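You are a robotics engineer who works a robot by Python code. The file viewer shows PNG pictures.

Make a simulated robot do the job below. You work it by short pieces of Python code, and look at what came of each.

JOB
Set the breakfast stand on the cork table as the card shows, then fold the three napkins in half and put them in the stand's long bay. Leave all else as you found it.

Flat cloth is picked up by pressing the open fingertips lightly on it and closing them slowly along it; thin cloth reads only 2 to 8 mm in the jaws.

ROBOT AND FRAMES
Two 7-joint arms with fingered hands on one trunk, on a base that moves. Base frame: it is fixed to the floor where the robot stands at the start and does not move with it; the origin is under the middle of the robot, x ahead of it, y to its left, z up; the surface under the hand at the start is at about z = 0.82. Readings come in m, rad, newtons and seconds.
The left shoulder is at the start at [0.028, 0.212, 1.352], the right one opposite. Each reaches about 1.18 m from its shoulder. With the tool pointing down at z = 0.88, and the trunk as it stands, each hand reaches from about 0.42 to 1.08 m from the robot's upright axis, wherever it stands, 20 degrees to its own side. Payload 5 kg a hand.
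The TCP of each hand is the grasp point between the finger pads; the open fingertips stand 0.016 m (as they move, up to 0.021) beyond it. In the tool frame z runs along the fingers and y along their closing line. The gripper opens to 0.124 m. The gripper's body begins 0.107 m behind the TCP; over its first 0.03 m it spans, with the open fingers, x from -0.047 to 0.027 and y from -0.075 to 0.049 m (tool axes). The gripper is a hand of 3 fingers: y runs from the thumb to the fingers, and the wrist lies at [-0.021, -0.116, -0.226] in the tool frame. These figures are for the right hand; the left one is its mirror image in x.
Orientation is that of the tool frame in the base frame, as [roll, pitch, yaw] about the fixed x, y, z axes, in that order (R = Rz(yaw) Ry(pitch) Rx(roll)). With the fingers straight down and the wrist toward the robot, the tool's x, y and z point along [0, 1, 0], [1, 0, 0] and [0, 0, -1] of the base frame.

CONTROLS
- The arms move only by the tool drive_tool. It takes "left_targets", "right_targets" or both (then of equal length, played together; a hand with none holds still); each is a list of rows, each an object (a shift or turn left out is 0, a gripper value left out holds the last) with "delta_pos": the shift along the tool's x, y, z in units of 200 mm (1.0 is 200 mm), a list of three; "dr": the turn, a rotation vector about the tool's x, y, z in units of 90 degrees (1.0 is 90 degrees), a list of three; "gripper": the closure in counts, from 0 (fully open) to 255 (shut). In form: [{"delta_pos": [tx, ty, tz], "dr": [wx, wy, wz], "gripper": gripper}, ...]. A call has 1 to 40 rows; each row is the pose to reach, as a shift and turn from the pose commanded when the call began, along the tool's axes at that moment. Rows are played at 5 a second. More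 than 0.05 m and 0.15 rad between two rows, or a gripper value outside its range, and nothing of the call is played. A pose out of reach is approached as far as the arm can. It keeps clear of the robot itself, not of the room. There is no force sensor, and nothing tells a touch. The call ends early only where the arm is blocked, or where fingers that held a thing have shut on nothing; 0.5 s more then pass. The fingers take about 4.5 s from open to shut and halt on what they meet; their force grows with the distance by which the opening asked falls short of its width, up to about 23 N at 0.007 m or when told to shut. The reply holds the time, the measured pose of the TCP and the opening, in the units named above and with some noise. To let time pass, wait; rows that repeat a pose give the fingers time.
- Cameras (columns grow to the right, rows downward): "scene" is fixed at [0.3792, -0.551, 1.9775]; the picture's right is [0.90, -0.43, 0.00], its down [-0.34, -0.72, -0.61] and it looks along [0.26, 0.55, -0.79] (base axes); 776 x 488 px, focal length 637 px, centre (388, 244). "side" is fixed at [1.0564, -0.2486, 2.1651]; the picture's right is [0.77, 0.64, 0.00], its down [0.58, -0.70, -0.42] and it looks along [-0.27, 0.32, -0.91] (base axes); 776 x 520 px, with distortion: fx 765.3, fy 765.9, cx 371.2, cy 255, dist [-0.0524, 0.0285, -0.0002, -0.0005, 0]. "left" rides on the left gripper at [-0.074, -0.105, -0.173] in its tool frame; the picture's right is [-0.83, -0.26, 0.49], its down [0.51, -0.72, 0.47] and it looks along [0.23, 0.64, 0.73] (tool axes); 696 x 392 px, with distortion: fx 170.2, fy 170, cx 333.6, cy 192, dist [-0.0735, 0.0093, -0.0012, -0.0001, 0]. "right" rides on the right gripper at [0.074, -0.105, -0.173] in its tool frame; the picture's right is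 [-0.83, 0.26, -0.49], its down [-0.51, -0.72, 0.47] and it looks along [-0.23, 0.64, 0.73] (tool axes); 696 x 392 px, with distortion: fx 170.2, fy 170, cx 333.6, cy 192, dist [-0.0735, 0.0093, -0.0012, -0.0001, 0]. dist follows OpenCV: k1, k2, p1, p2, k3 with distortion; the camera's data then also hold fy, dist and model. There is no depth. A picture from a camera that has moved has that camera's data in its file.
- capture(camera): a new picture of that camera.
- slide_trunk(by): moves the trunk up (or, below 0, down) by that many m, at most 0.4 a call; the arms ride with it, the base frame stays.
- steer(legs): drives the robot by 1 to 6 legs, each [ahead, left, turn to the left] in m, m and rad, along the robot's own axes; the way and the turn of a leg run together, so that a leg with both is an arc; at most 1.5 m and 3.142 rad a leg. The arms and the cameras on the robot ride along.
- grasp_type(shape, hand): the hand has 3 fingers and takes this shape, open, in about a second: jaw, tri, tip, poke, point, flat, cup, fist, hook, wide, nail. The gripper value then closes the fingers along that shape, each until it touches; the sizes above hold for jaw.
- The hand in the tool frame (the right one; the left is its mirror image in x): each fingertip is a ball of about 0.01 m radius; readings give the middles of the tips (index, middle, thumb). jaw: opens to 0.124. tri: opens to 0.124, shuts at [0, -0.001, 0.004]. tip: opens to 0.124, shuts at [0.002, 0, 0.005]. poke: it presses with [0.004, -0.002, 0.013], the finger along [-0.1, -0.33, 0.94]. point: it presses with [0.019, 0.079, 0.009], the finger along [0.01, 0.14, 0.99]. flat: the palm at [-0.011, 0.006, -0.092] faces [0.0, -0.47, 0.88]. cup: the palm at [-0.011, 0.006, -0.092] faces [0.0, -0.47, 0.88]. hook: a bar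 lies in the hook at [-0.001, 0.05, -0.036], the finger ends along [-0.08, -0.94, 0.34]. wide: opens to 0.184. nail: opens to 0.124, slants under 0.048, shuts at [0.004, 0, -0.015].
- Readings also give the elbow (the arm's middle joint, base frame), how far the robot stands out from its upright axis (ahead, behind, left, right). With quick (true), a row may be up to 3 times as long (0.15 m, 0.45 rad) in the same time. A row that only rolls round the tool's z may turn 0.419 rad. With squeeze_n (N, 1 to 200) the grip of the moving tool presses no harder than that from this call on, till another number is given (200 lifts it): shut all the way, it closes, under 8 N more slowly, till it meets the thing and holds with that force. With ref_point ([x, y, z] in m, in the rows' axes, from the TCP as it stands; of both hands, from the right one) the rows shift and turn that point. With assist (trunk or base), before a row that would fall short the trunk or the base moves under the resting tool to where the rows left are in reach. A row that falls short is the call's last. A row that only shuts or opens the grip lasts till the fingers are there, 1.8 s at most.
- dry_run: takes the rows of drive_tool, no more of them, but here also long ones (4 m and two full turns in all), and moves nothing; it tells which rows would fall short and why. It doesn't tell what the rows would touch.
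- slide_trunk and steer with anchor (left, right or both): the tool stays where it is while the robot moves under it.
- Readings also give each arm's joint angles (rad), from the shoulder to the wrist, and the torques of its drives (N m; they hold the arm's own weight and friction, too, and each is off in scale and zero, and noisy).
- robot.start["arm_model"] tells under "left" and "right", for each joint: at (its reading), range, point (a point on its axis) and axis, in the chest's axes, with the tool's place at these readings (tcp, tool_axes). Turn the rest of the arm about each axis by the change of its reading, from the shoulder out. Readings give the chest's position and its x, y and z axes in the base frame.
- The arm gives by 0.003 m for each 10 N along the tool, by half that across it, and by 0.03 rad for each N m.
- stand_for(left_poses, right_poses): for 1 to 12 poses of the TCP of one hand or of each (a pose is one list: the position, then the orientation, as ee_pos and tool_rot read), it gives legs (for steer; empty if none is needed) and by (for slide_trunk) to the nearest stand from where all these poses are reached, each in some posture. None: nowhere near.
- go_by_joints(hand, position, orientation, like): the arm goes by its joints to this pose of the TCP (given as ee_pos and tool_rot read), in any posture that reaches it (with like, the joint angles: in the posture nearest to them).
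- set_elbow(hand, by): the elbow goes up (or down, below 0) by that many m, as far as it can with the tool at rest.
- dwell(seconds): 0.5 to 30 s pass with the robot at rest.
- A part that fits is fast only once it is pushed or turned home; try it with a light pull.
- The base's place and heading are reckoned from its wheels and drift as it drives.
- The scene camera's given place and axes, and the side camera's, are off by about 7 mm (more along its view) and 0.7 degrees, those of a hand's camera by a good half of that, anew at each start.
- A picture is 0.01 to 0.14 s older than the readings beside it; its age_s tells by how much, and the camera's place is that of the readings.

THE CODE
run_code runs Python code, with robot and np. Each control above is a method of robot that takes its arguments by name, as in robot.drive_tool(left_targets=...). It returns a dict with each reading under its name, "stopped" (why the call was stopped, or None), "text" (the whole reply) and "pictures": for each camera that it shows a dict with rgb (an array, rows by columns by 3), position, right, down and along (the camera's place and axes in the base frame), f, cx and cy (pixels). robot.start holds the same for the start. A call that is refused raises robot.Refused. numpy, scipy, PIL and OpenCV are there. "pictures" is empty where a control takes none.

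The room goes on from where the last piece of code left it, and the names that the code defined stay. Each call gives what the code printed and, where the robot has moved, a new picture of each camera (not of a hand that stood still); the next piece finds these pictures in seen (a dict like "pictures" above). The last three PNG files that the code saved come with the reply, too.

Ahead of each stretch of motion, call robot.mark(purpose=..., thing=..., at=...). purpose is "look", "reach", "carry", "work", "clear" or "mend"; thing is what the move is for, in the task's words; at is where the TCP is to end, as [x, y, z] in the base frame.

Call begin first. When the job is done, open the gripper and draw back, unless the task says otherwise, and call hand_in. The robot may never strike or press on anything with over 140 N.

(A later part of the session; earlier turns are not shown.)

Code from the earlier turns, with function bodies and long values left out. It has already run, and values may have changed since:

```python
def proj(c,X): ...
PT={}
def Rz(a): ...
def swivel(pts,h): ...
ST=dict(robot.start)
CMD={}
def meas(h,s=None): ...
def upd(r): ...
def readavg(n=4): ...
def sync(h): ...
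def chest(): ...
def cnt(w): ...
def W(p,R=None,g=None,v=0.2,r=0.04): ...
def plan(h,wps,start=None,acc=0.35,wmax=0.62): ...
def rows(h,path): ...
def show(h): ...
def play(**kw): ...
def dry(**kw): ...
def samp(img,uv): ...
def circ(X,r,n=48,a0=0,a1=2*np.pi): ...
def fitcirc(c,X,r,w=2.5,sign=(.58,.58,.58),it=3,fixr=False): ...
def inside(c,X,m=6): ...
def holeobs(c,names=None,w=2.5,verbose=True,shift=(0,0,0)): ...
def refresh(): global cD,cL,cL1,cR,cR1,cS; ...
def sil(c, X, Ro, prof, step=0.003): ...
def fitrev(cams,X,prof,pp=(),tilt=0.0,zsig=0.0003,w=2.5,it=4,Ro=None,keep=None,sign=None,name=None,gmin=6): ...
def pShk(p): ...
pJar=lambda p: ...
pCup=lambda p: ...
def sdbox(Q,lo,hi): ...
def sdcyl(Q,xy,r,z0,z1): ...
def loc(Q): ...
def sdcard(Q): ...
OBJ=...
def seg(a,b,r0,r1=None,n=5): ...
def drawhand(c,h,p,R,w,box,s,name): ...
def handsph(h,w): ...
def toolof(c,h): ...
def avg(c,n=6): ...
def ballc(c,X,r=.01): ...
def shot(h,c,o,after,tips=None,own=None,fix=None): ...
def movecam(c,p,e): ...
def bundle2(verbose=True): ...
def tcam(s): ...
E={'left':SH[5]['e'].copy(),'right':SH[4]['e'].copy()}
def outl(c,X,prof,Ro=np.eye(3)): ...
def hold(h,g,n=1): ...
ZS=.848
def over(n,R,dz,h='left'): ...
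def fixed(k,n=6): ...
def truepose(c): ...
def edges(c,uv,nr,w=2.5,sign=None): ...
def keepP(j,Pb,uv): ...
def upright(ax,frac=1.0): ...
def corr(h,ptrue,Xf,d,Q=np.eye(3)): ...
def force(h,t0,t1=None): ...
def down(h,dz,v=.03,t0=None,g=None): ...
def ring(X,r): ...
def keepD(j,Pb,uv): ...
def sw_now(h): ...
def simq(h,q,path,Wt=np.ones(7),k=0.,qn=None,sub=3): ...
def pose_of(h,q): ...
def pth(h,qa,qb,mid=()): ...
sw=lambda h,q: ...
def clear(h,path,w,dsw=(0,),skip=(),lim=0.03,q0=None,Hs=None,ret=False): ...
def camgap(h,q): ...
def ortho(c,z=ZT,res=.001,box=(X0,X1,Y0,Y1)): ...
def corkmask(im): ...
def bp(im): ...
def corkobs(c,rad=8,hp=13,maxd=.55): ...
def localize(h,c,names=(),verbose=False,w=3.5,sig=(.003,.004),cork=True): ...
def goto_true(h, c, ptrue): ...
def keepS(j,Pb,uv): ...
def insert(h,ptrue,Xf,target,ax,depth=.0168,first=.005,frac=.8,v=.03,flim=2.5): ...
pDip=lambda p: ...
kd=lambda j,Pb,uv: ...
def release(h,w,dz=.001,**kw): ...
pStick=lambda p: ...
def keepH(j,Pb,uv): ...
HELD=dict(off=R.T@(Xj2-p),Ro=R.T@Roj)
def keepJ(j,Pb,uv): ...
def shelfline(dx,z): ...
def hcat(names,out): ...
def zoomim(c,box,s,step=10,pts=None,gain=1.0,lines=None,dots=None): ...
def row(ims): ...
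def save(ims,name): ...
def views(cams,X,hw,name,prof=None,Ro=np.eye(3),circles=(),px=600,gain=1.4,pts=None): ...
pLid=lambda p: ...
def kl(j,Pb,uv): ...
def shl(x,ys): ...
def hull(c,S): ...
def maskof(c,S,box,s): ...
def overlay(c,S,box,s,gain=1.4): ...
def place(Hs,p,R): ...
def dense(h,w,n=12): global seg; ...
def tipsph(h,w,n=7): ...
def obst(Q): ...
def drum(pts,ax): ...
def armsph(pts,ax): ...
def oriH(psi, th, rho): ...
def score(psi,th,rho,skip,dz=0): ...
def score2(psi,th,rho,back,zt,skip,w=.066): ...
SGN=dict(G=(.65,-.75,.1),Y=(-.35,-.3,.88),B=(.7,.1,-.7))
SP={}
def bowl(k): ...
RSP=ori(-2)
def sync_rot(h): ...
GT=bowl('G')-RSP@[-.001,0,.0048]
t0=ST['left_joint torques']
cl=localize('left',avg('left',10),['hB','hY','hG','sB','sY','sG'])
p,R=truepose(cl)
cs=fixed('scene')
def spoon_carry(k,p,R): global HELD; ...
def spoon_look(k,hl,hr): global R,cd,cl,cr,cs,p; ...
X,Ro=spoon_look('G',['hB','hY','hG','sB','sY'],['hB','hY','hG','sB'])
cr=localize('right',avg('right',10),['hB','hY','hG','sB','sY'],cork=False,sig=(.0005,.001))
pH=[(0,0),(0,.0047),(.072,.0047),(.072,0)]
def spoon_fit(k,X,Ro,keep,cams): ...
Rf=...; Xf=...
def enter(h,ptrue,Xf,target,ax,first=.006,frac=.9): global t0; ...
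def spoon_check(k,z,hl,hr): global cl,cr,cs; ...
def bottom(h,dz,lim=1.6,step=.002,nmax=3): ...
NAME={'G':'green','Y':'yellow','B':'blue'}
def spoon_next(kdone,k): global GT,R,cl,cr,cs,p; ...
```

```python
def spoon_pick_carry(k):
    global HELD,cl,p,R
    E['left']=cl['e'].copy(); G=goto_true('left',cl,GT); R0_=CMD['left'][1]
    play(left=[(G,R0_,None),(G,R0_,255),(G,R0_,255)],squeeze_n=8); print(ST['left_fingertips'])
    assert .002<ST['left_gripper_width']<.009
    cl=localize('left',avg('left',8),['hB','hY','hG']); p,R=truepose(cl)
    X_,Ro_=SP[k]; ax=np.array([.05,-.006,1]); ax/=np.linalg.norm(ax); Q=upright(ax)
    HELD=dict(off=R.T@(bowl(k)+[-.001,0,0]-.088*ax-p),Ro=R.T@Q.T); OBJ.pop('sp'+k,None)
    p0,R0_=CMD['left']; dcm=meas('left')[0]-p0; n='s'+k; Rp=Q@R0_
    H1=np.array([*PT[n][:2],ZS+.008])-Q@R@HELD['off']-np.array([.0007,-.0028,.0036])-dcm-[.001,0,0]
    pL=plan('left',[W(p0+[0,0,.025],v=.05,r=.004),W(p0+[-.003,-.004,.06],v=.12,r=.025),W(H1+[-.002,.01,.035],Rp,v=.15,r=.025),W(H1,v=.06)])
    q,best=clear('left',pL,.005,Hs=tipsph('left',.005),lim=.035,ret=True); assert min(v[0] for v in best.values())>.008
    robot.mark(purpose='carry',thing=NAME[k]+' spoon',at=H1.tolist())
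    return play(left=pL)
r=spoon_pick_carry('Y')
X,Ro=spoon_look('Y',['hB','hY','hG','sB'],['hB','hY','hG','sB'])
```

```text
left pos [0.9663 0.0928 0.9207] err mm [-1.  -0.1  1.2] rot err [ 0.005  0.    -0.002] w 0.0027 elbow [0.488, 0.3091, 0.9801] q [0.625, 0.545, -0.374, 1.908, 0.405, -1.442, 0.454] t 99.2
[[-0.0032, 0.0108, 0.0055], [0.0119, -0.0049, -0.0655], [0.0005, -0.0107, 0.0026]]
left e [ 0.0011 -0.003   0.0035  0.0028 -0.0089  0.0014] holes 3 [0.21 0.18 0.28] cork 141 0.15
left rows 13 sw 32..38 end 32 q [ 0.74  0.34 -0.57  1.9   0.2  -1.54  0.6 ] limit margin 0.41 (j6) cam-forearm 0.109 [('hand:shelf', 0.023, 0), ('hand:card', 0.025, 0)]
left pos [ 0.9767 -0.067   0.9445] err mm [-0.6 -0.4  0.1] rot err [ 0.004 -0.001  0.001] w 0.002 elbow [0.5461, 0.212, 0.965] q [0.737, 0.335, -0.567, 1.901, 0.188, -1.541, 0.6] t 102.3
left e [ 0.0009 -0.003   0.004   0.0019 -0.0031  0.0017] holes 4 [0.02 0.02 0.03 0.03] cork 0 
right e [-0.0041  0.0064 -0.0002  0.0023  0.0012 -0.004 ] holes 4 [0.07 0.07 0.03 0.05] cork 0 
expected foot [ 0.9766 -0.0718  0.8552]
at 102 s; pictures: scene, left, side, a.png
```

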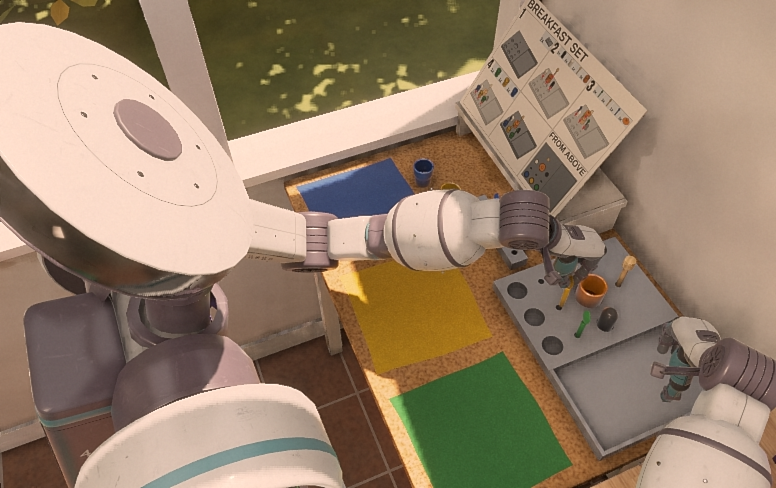

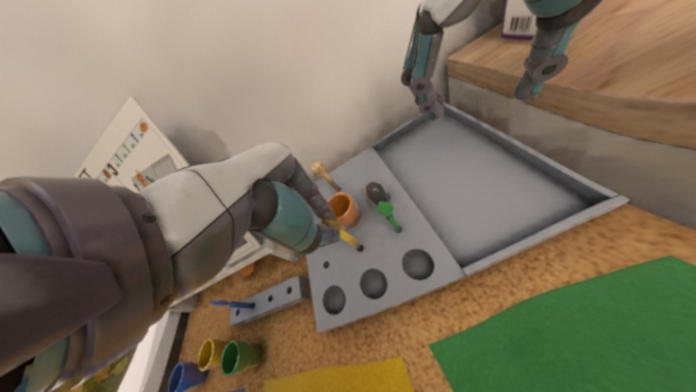

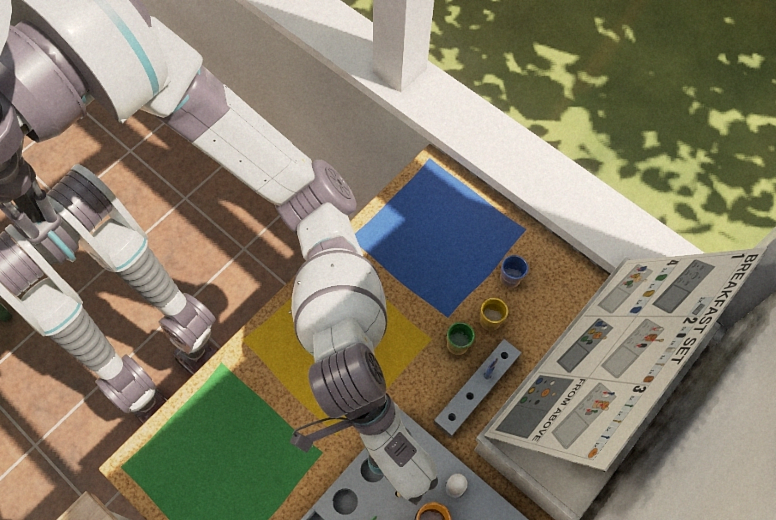

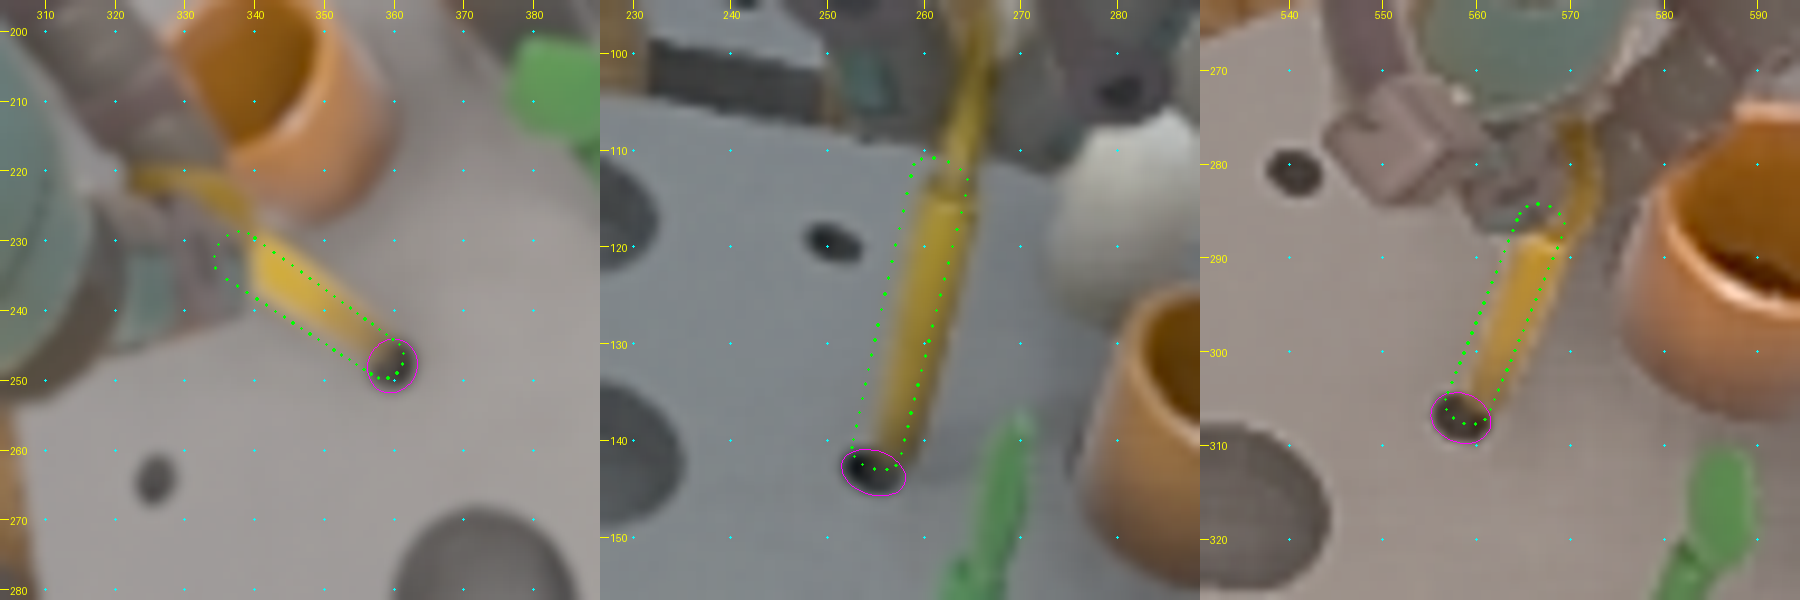

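```python
Xf,Rf=spoon_fit('Y',X+[.003,0,.001],Ro,lambda j,Pb,uv:(Pb[:,2]>.002)&(Pb[:,2]<.062)&[uv[:,0]>343,uv[:,1]>116,uv[:,1]>290][j],[cl,cr,cs])
import shutil; shutil.copy('a.png','b.png')
assert np.abs(PT['sY']-Xf)[:2].max()<.006 and Rf[2,2]>.997
F=enter('left',p,Xf,PT['sY'],Rf[:,2])
spoon_check('Y',.842,['hB','hY','hG','sB'],['hB','hY','hG','sB'])
```

```text
fit [ 0.9805 -0.0716  0.8562] axis [-0.0205 -0.0133  0.9997] shape [] med res [(32, np.float64(0.21)), (38, np.float64(0.08)), (34, np.float64(0.21))]
offset [-3.2  0.7 -8.1]
left pos [ 0.9755 -0.0652  0.9313] err mm [-0.3 -0.5  1. ] rot err [ 0.003 -0.006  0.003] w 0.0022 elbow [0.54, 0.213, 0.9619] q [0.723, 0.337, -0.56, 1.887, 0.201, -1.522, 0.599] t 103.6
   F at entry [-0.   0.3  0.5]
left e [ 0.0009 -0.003   0.0039  0.0021 -0.003   0.0012] holes 4 [0.01 0.06 0.04 0.05] cork 0 
right e [-0.0041  0.0063 -0.      0.0024  0.0008 -0.0039] holes 4 [0.01 0.02 0.06 0.06] cork 0
at 104 s; pictures: scene, left, side, b.png, a.png
```

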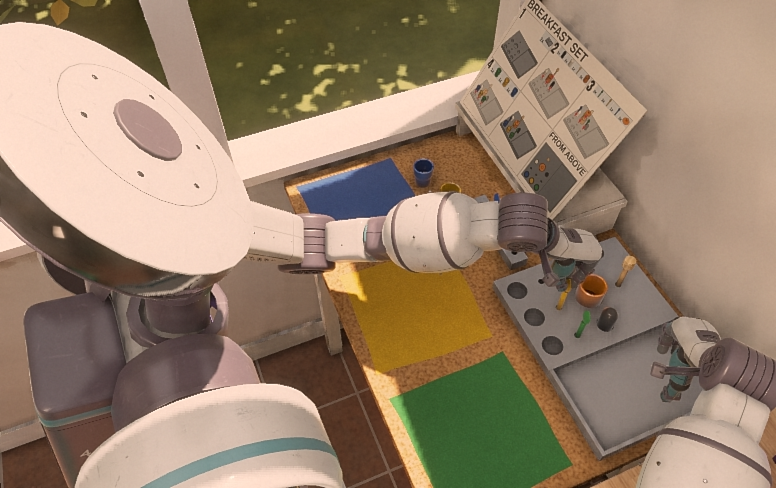

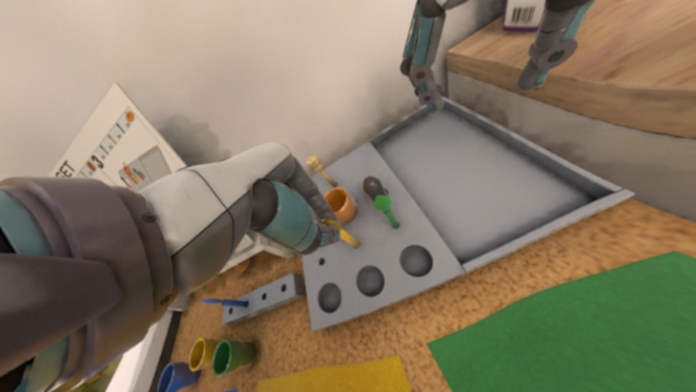

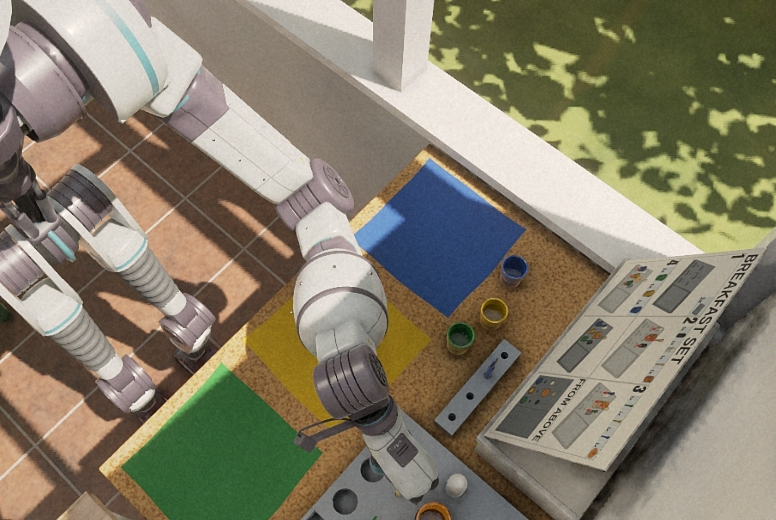

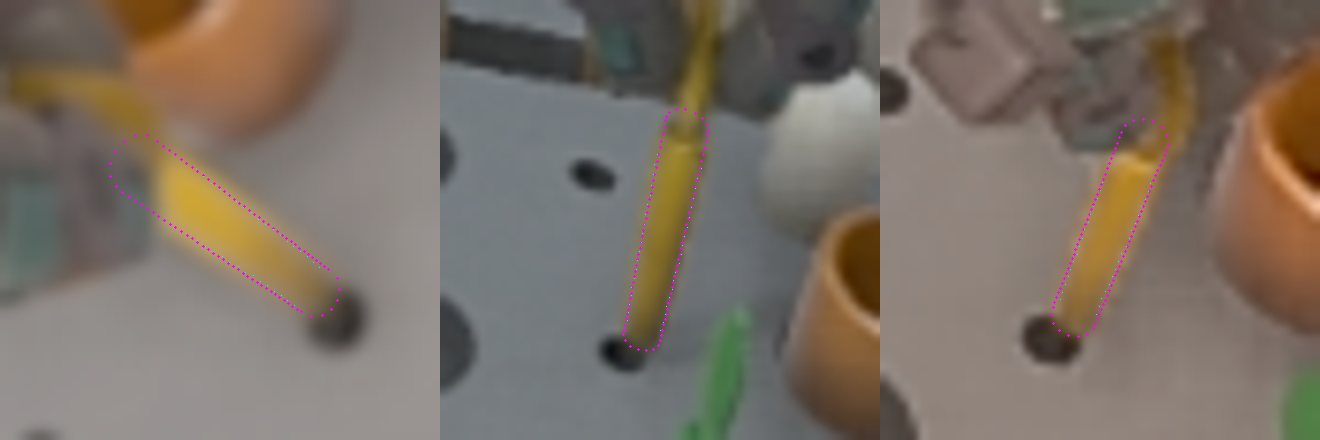

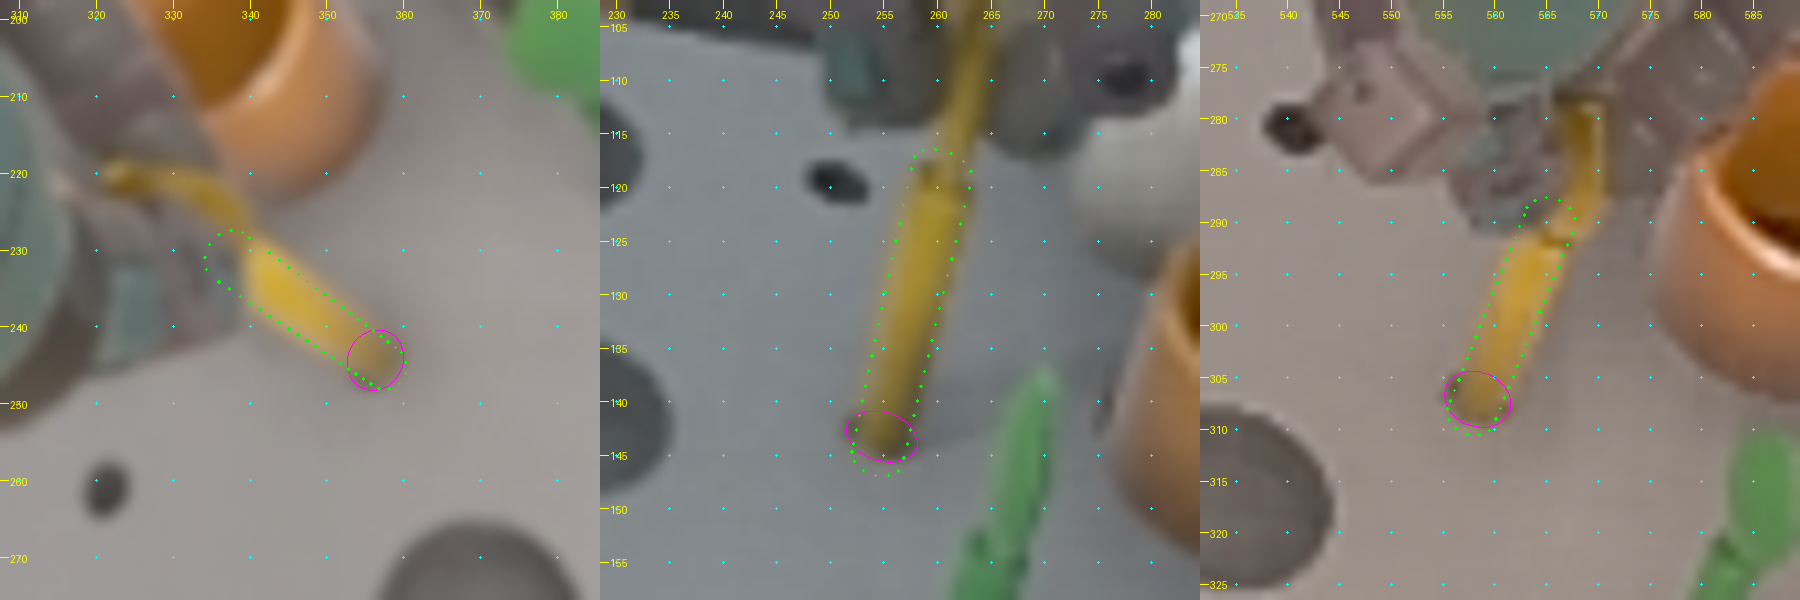

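```python
F=bottom('left',.013)
spoon_next('Y','B')
```

```text
left pos [ 0.9756 -0.0657  0.9188] err mm [-0.2 -1.   1.5] rot err [ 0.003 -0.006  0.003] w 0.0024 elbow [0.535, 0.213, 0.9591] q [0.709, 0.339, -0.564, 1.874, 0.192, -1.496, 0.6] t 104.7
   F [ 1.2 -0.5  1.8] [[-0.0032, 0.0108, 0.0055], [0.0128, -0.0016, -0.0713], [0.0002, -0.0101, 0.0025]]
left pos [ 0.9756 -0.0652  0.9189] err mm [-0.2 -0.5  0.6] rot err [ 0.003 -0.006  0.003] w 0.028 elbow [0.535, 0.213, 0.9591] q [0.709, 0.339, -0.564, 1.876, 0.192, -1.497, 0.6] t 106.5
left rows 15 sw 31..42 end 42 q [ 0.57  0.65 -0.25  1.86  0.54 -1.36  0.34] limit margin 0.40 (j6) cam-forearm 0.104 [('hand:spB', 0.004, 12), ('hand:spY', 0.004, 0), ('hand:shelf', 0.014, 14), ('hand:card', 0.018, 14)]
left pos [0.9693 0.1916 0.921 ] err mm [ 0.2 -0.1  0.3] rot err [ 0.     0.006 -0.004] w 0.028 elbow [0.4598, 0.3541, 1.0002] q [0.576, 0.649, -0.246, 1.852, 0.545, -1.363, 0.333] t 110.0
left e [ 0.002  -0.003   0.0027  0.0049 -0.0036  0.002 ] holes 3 [0.33 0.27 0.21] cork 128 0.15
[0.9712 0.1884 0.9235] [0.9708 0.1887 0.9238] [-0.4  0.3  0.3]
at 110 s; pictures: scene, left, side, a.png
```

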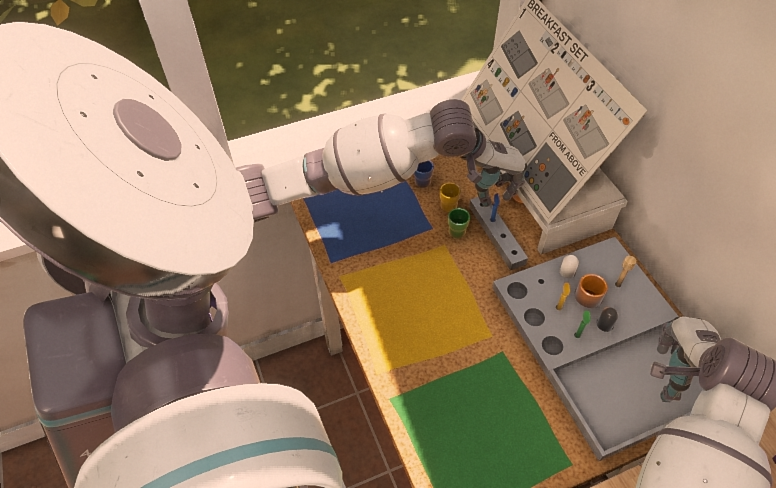

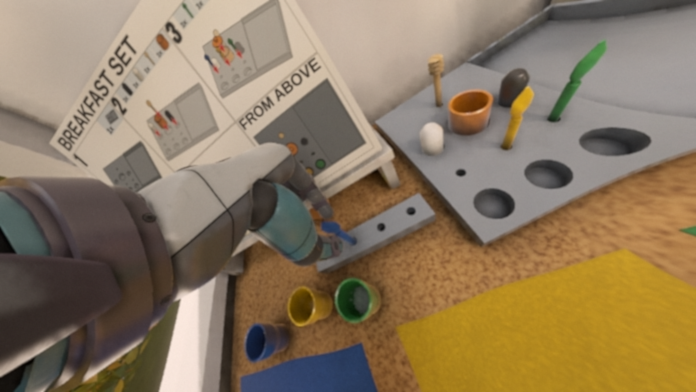

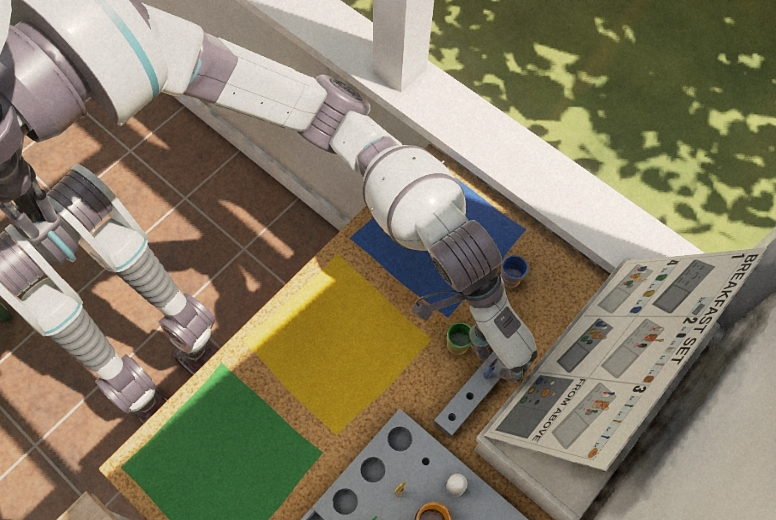

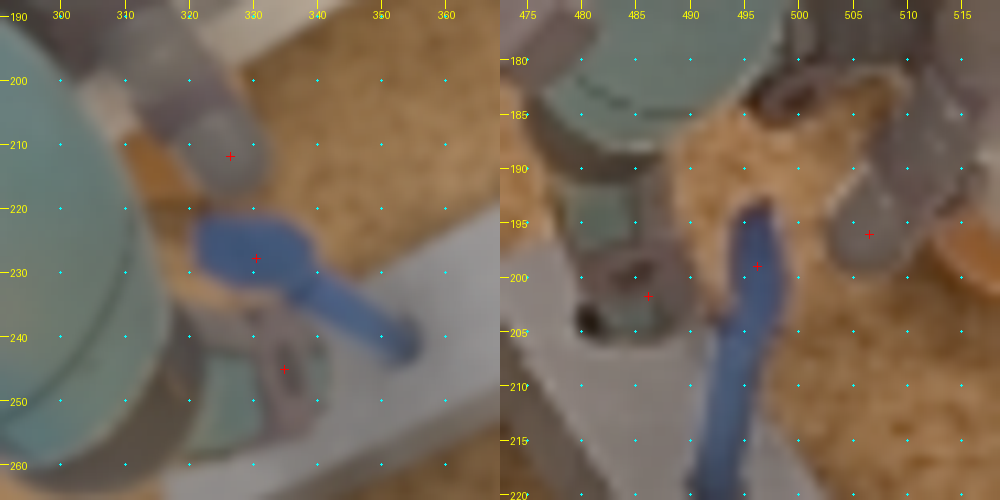

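```python
r=spoon_pick_carry('B')
X,Ro=spoon_look('B',['hB','hY','hG'],['hB','hY','hG'])
cr=localize('right',avg('right',10),['hB','hY','hG'],cork=False,sig=(.0005,.001))
cl9=cl
```

```text
left pos [0.9692 0.1915 0.9208] err mm [ 0.6 -0.6 -0.2] rot err [ 0.     0.006 -0.004] w 0.0 elbow [0.4598, 0.3541, 1.0002] q [0.574, 0.649, -0.246, 1.852, 0.545, -1.363, 0.333] t 112.2
[[-0.0033, 0.0094, 0.006], [0.0131, -0.0039, -0.0679], [0.0005, -0.013, 0.0029]]
Traceback (most recent call last):
  File "code75", line 2, in <module>
    r=spoon_pick_carry('B')
  File "code72", line 6, in spoon_pick_carry
    assert .002<ST['left_gripper_width']<.009
           ^^^^^^^^^^^^^^^^^^^^^^^^^^^^^^^^^^
AssertionError
at 112 s; pictures: scene, left, side
```

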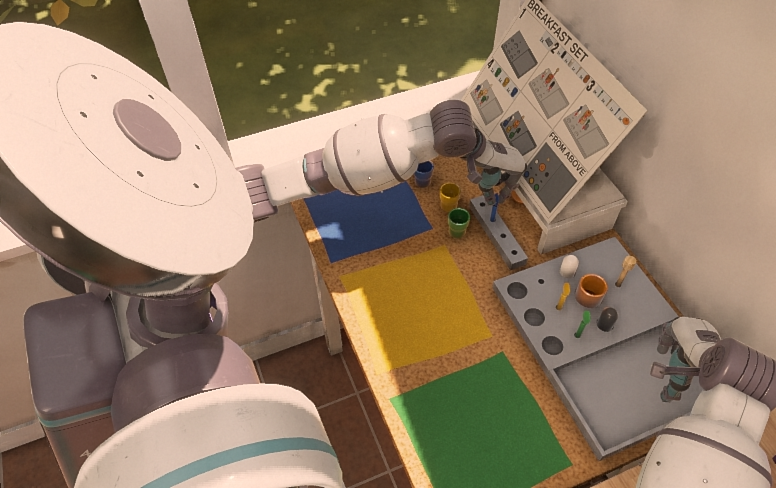

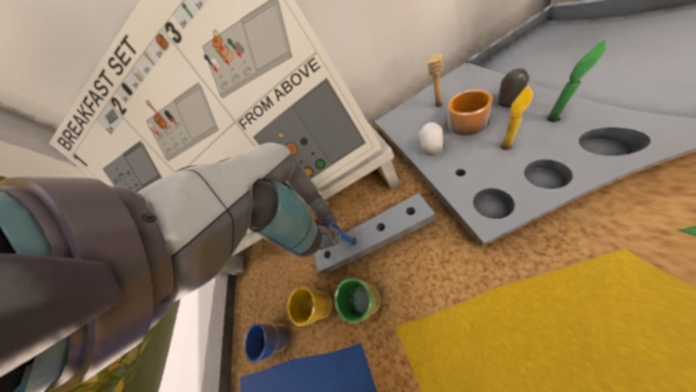

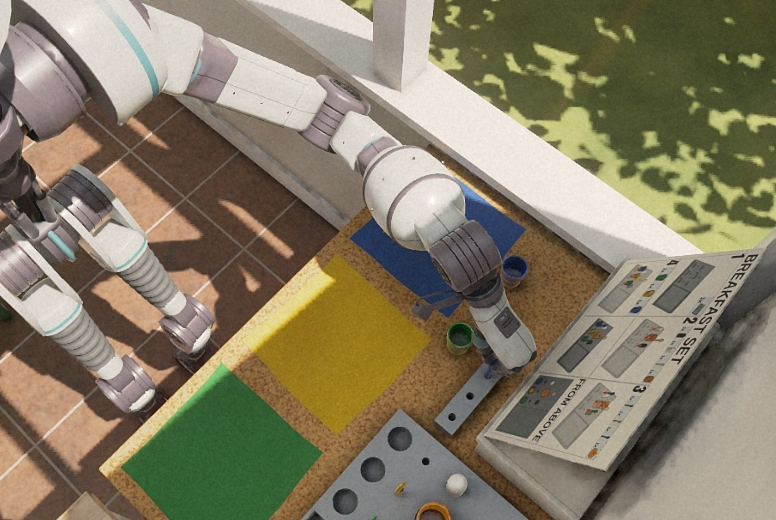

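```python
cl=localize('left',avg('left',10),['hB','hY','hG']); p,R=truepose(cl); cs=fixed('scene',10); cd=fixed('side',10); cr=localize('right',avg('right',10),['hB','hY','hG','sB'],cork=False,sig=(.0005,.001)); tp=cl['tips']@R.T+p; print(tp-bowl('B'))
X_,Ro_=SP['B']
views([cl,cs,cr,cd],bowl('B')-[0,0,.02],.045,'a.png',(X_,pH),Ro_,pts=np.vstack([tp[[0,2]],bowl('B')]),px=500,gain=1.7)
def bowlline(xy,yaw):
    t=np.linspace(0,2*np.pi,30); u=Rz(yaw)@[0,1,0]; return np.array([xy[0],xy[1],.919])+np.outer(.0105*np.cos(t),u)+np.outer(.017*np.sin(t),[0,0,1])
def showbowls(ks,cams,name,yaws):
    rws=[]
    for k,yw in zip(ks,yaws):
        ims=[]
        for c in cams:
            X=np.array([*PT['s'+k][:2],.915]); uv=proj(c,X)[0]; kk=int(.03*c['f']/np.linalg.norm(X-c['position']))+1
            ims.append(zoomim(c,(int(uv[0])-kk,int(uv[1])-kk,int(uv[0])+kk,int(uv[1])+kk),380/(2*kk),0,gain=1.3,lines=[proj(c,bowlline(PT['s'+k],yw))]))
        rws.append(row(ims))
    save(np.vstack(rws),name)
showbowls('GY',[cl,cs,cr,cd],'b.png',(-2,-2))
```

```text
left e [ 0.0018 -0.0033  0.0025  0.0049 -0.0032  0.0019] holes 3 [0.31 0.27 0.21] cork 138 0.16
right e [-0.0041  0.0063 -0.      0.0024  0.0008 -0.0039] holes 4 [0.01 0.02 0.05 0.06] cork 0 
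[[ 0.01   -0.0033 -0.0019]
 [-0.0025  0.0133  0.0721]
 [-0.0122  0.0013  0.0013]]
at 112 s; pictures: a.png, b.png
```

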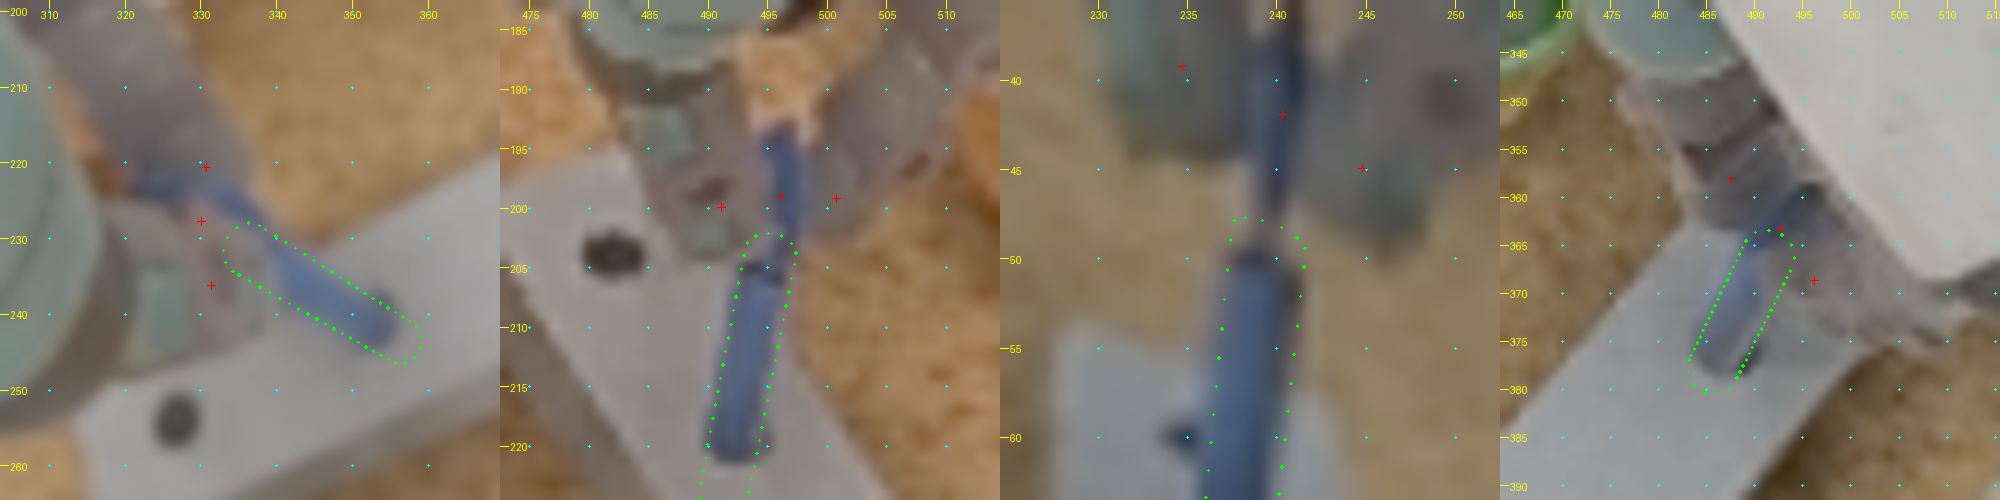

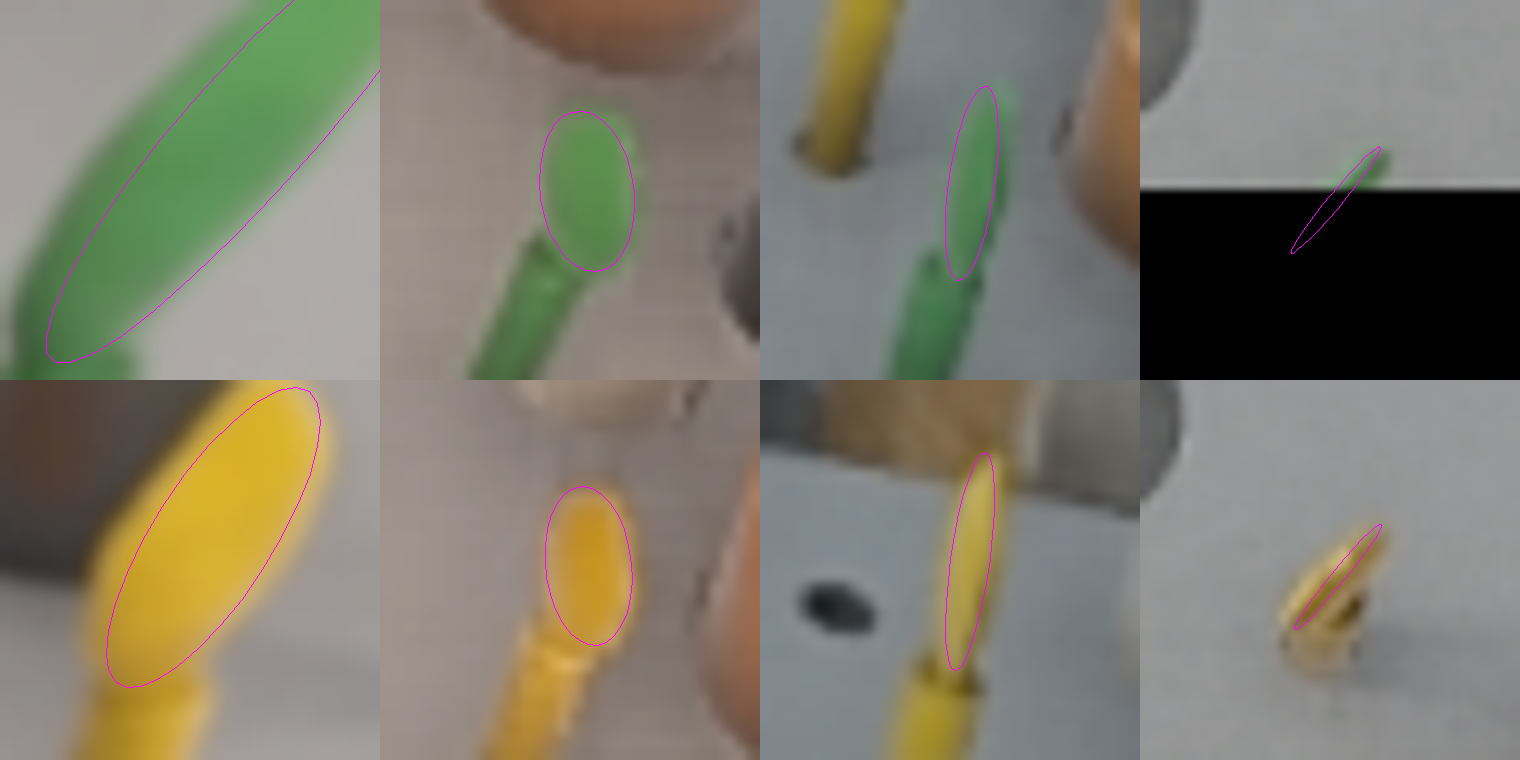

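```python
k='B'; ax=np.array([.03,-.006,1]); ax/=np.linalg.norm(ax); Q=upright(ax); E['left']=cl['e'].copy()
HELD=dict(off=R.T@(bowl(k)+[-.001,0,0]-.088*ax-p),Ro=R.T@Q.T); OBJ.pop('spB',None)
p0,R0_=CMD['left']; dcm=meas('left')[0]-p0; Rp=Q@R0_
H1=np.array([*PT['sB'][:2],ZS+.008])-Q@R@HELD['off']-np.array([.0009,-.003,.0038])-dcm
pL=plan('left',[W(p0+[0,0,.025],v=.05,r=.004),W(p0+[-.003,-.004,.06],v=.12,r=.025),W(H1+[-.002,.01,.035],Rp,v=.15,r=.025),W(H1,v=.06)])
q,best=clear('left',pL,.005,Hs=tipsph('left',.005),lim=.035,ret=True); assert min(v[0] for v in best.values())>.008
robot.mark(purpose='carry',thing='blue spoon',at=H1.tolist())
r=play(left=pL)
X,Ro=spoon_look('B',['hB','hY','hG'],['hB','hY','hG'])
cr=localize('right',avg('right',10),['hB','hY','hG'],cork=False,sig=(.0005,.001))
```

```text
left rows 14 sw 34..42 end 34 q [ 0.71  0.43 -0.48  1.91  0.29 -1.51  0.53] limit margin 0.44 (j6) cam-forearm 0.104 [('hand:shelf', 0.024, 0), ('hand:card', 0.026, 0)]
left pos [0.9797 0.0028 0.9442] err mm [ 0.1  0.  -0.4] rot err [0.    0.006 0.002] w 0.0 elbow [0.5301, 0.2521, 0.9721] q [0.709, 0.421, -0.473, 1.906, 0.293, -1.518, 0.531] t 115.3
left e [ 0.0012 -0.0028  0.0029  0.002  -0.0031  0.0011] holes 3 [0.01 0.02 0.01] cork 0 
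right e [-0.0042  0.0066 -0.0001  0.0023  0.0008 -0.0038] holes 3 [0.02 0.04 0.02] cork 0 
expected foot [ 0.9792 -0.001   0.855 ]
right e [-0.0041  0.0064  0.0001  0.0025  0.0008 -0.0038] holes 3 [0.02 0.03 0.06] cork 0
at 115 s; pictures: scene, left, side, a.png
```

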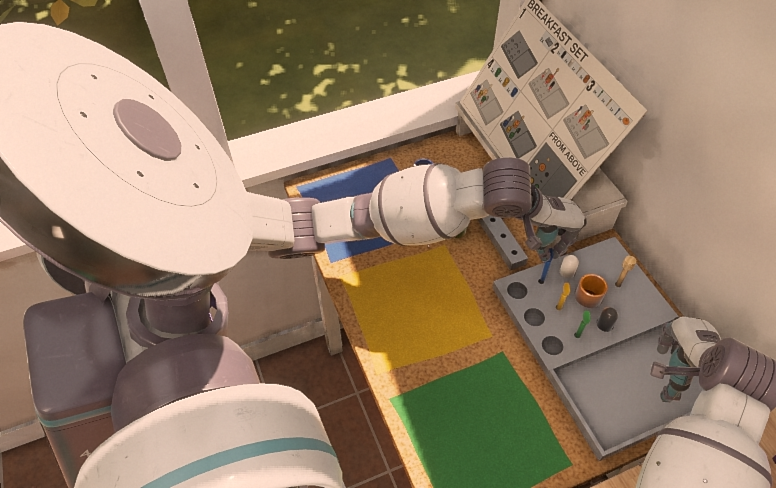

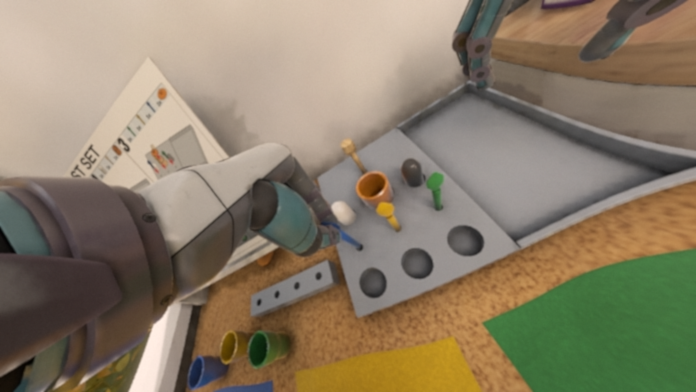

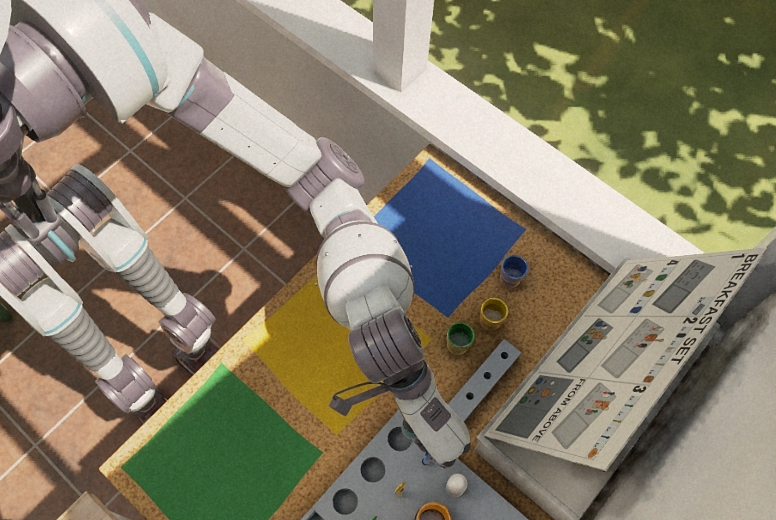

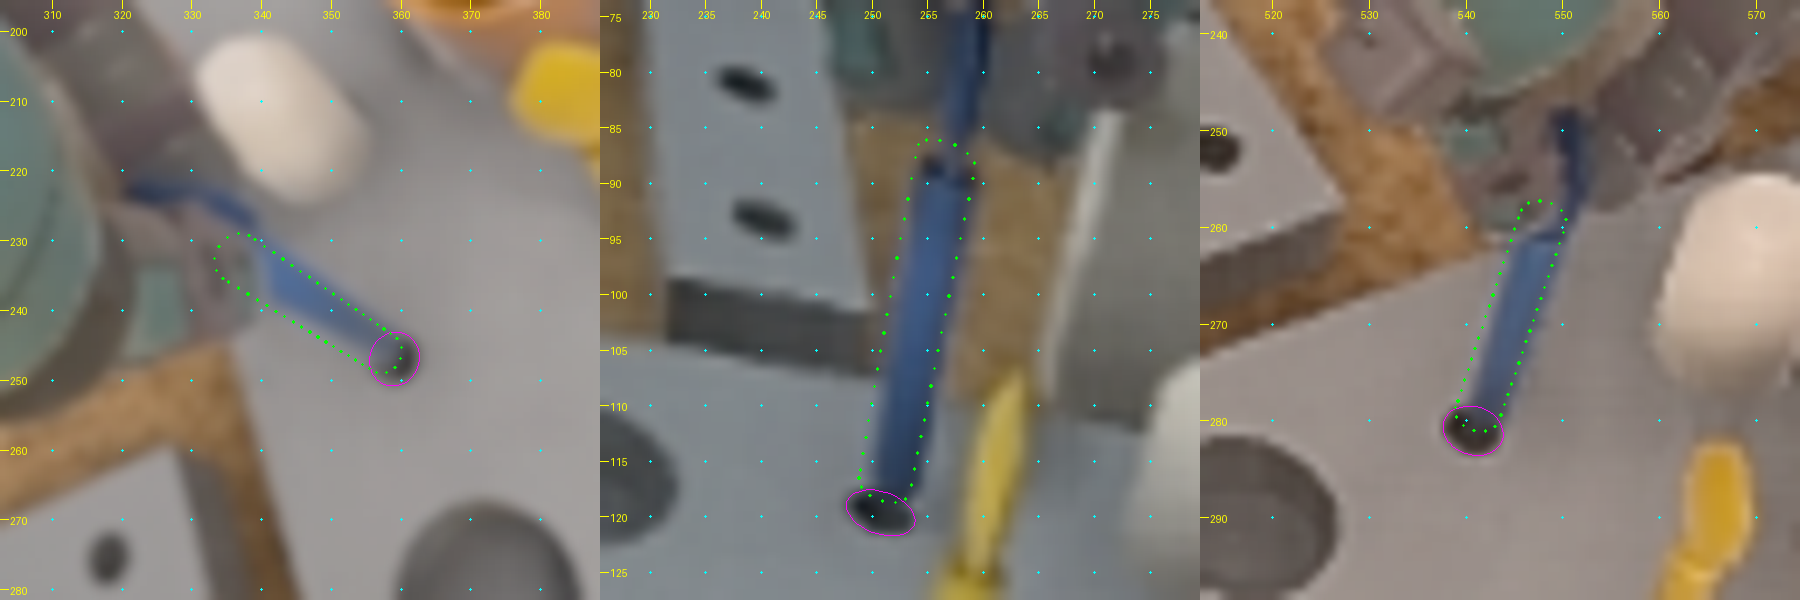

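```python
import inspect
Xf,Rf=spoon_fit('B',X+[.001,0,.001],Ro,lambda j,Pb,uv:(Pb[:,2]>.002)&(Pb[:,2]<.062)&[uv[:,0]>343,uv[:,1]>91,uv[:,1]>263][j],[cl,cr,cs])
print(Xf,Rf[:,2],PT['sB'],p)
```

```text
fit [ 0.9808 -0.002   0.856 ] axis [-0.0124  0.0026  0.9999] shape [] med res [(32, np.float64(0.19)), (38, np.float64(0.09)), (35, np.float64(0.17))]
offset [-1.4  0.9 -7.9]
[ 0.9808 -0.002   0.856 ] [-0.0124  0.0026  0.9999] [ 0.9794 -0.0011  0.8482] [ 0.9809 -0.0004  0.9472]
at 115 s; pictures: a.png
```

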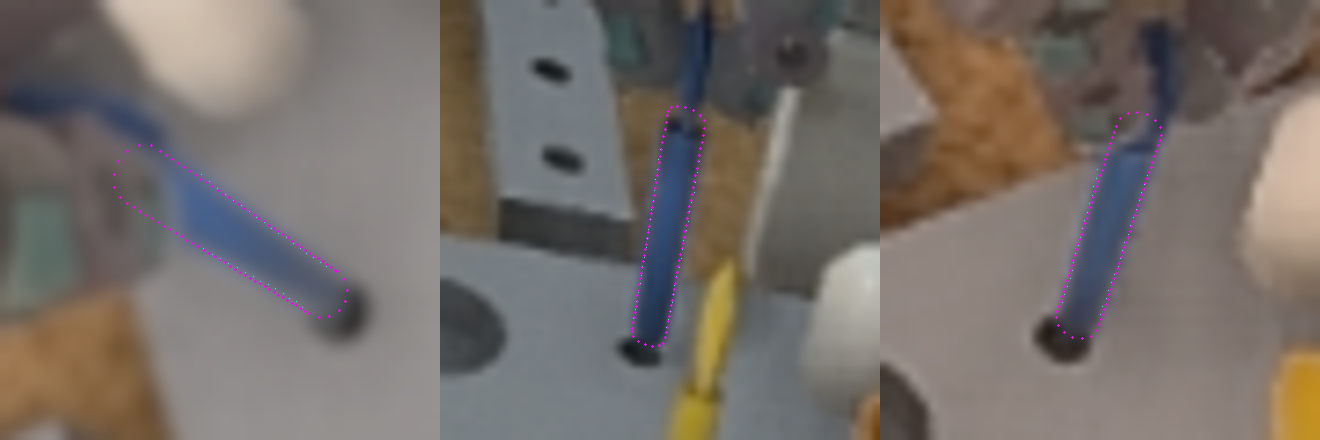

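```python
robot.mark(purpose='carry',thing='blue spoon',at=[0.978,0.003,0.921])
F=enter('left',p,Xf,PT['sB'],Rf[:,2]); spoon_check('B',.842,['hB','hY','hG'],['hB','hY','hG'])
```

```text
left pos [0.979  0.0035 0.9305] err mm [-0.3  0.1 -0.2] rot err [0.001 0.001 0.002] w 0.0 elbow [0.526, 0.2559, 0.9718] q [0.702, 0.429, -0.489, 1.894, 0.293, -1.496, 0.539] t 116.5
   F at entry [-0.6  0.3  1.1]
left e [ 0.0012 -0.0028  0.0032  0.0021 -0.0031  0.0011] holes 3 [0.02 0.03 0.01] cork 0 
right e [-0.0041  0.0064  0.      0.0024  0.0008 -0.0039] holes 3 [0.03 0.06 0.05] cork 0
at 116 s; pictures: scene, left, side, a.png
```

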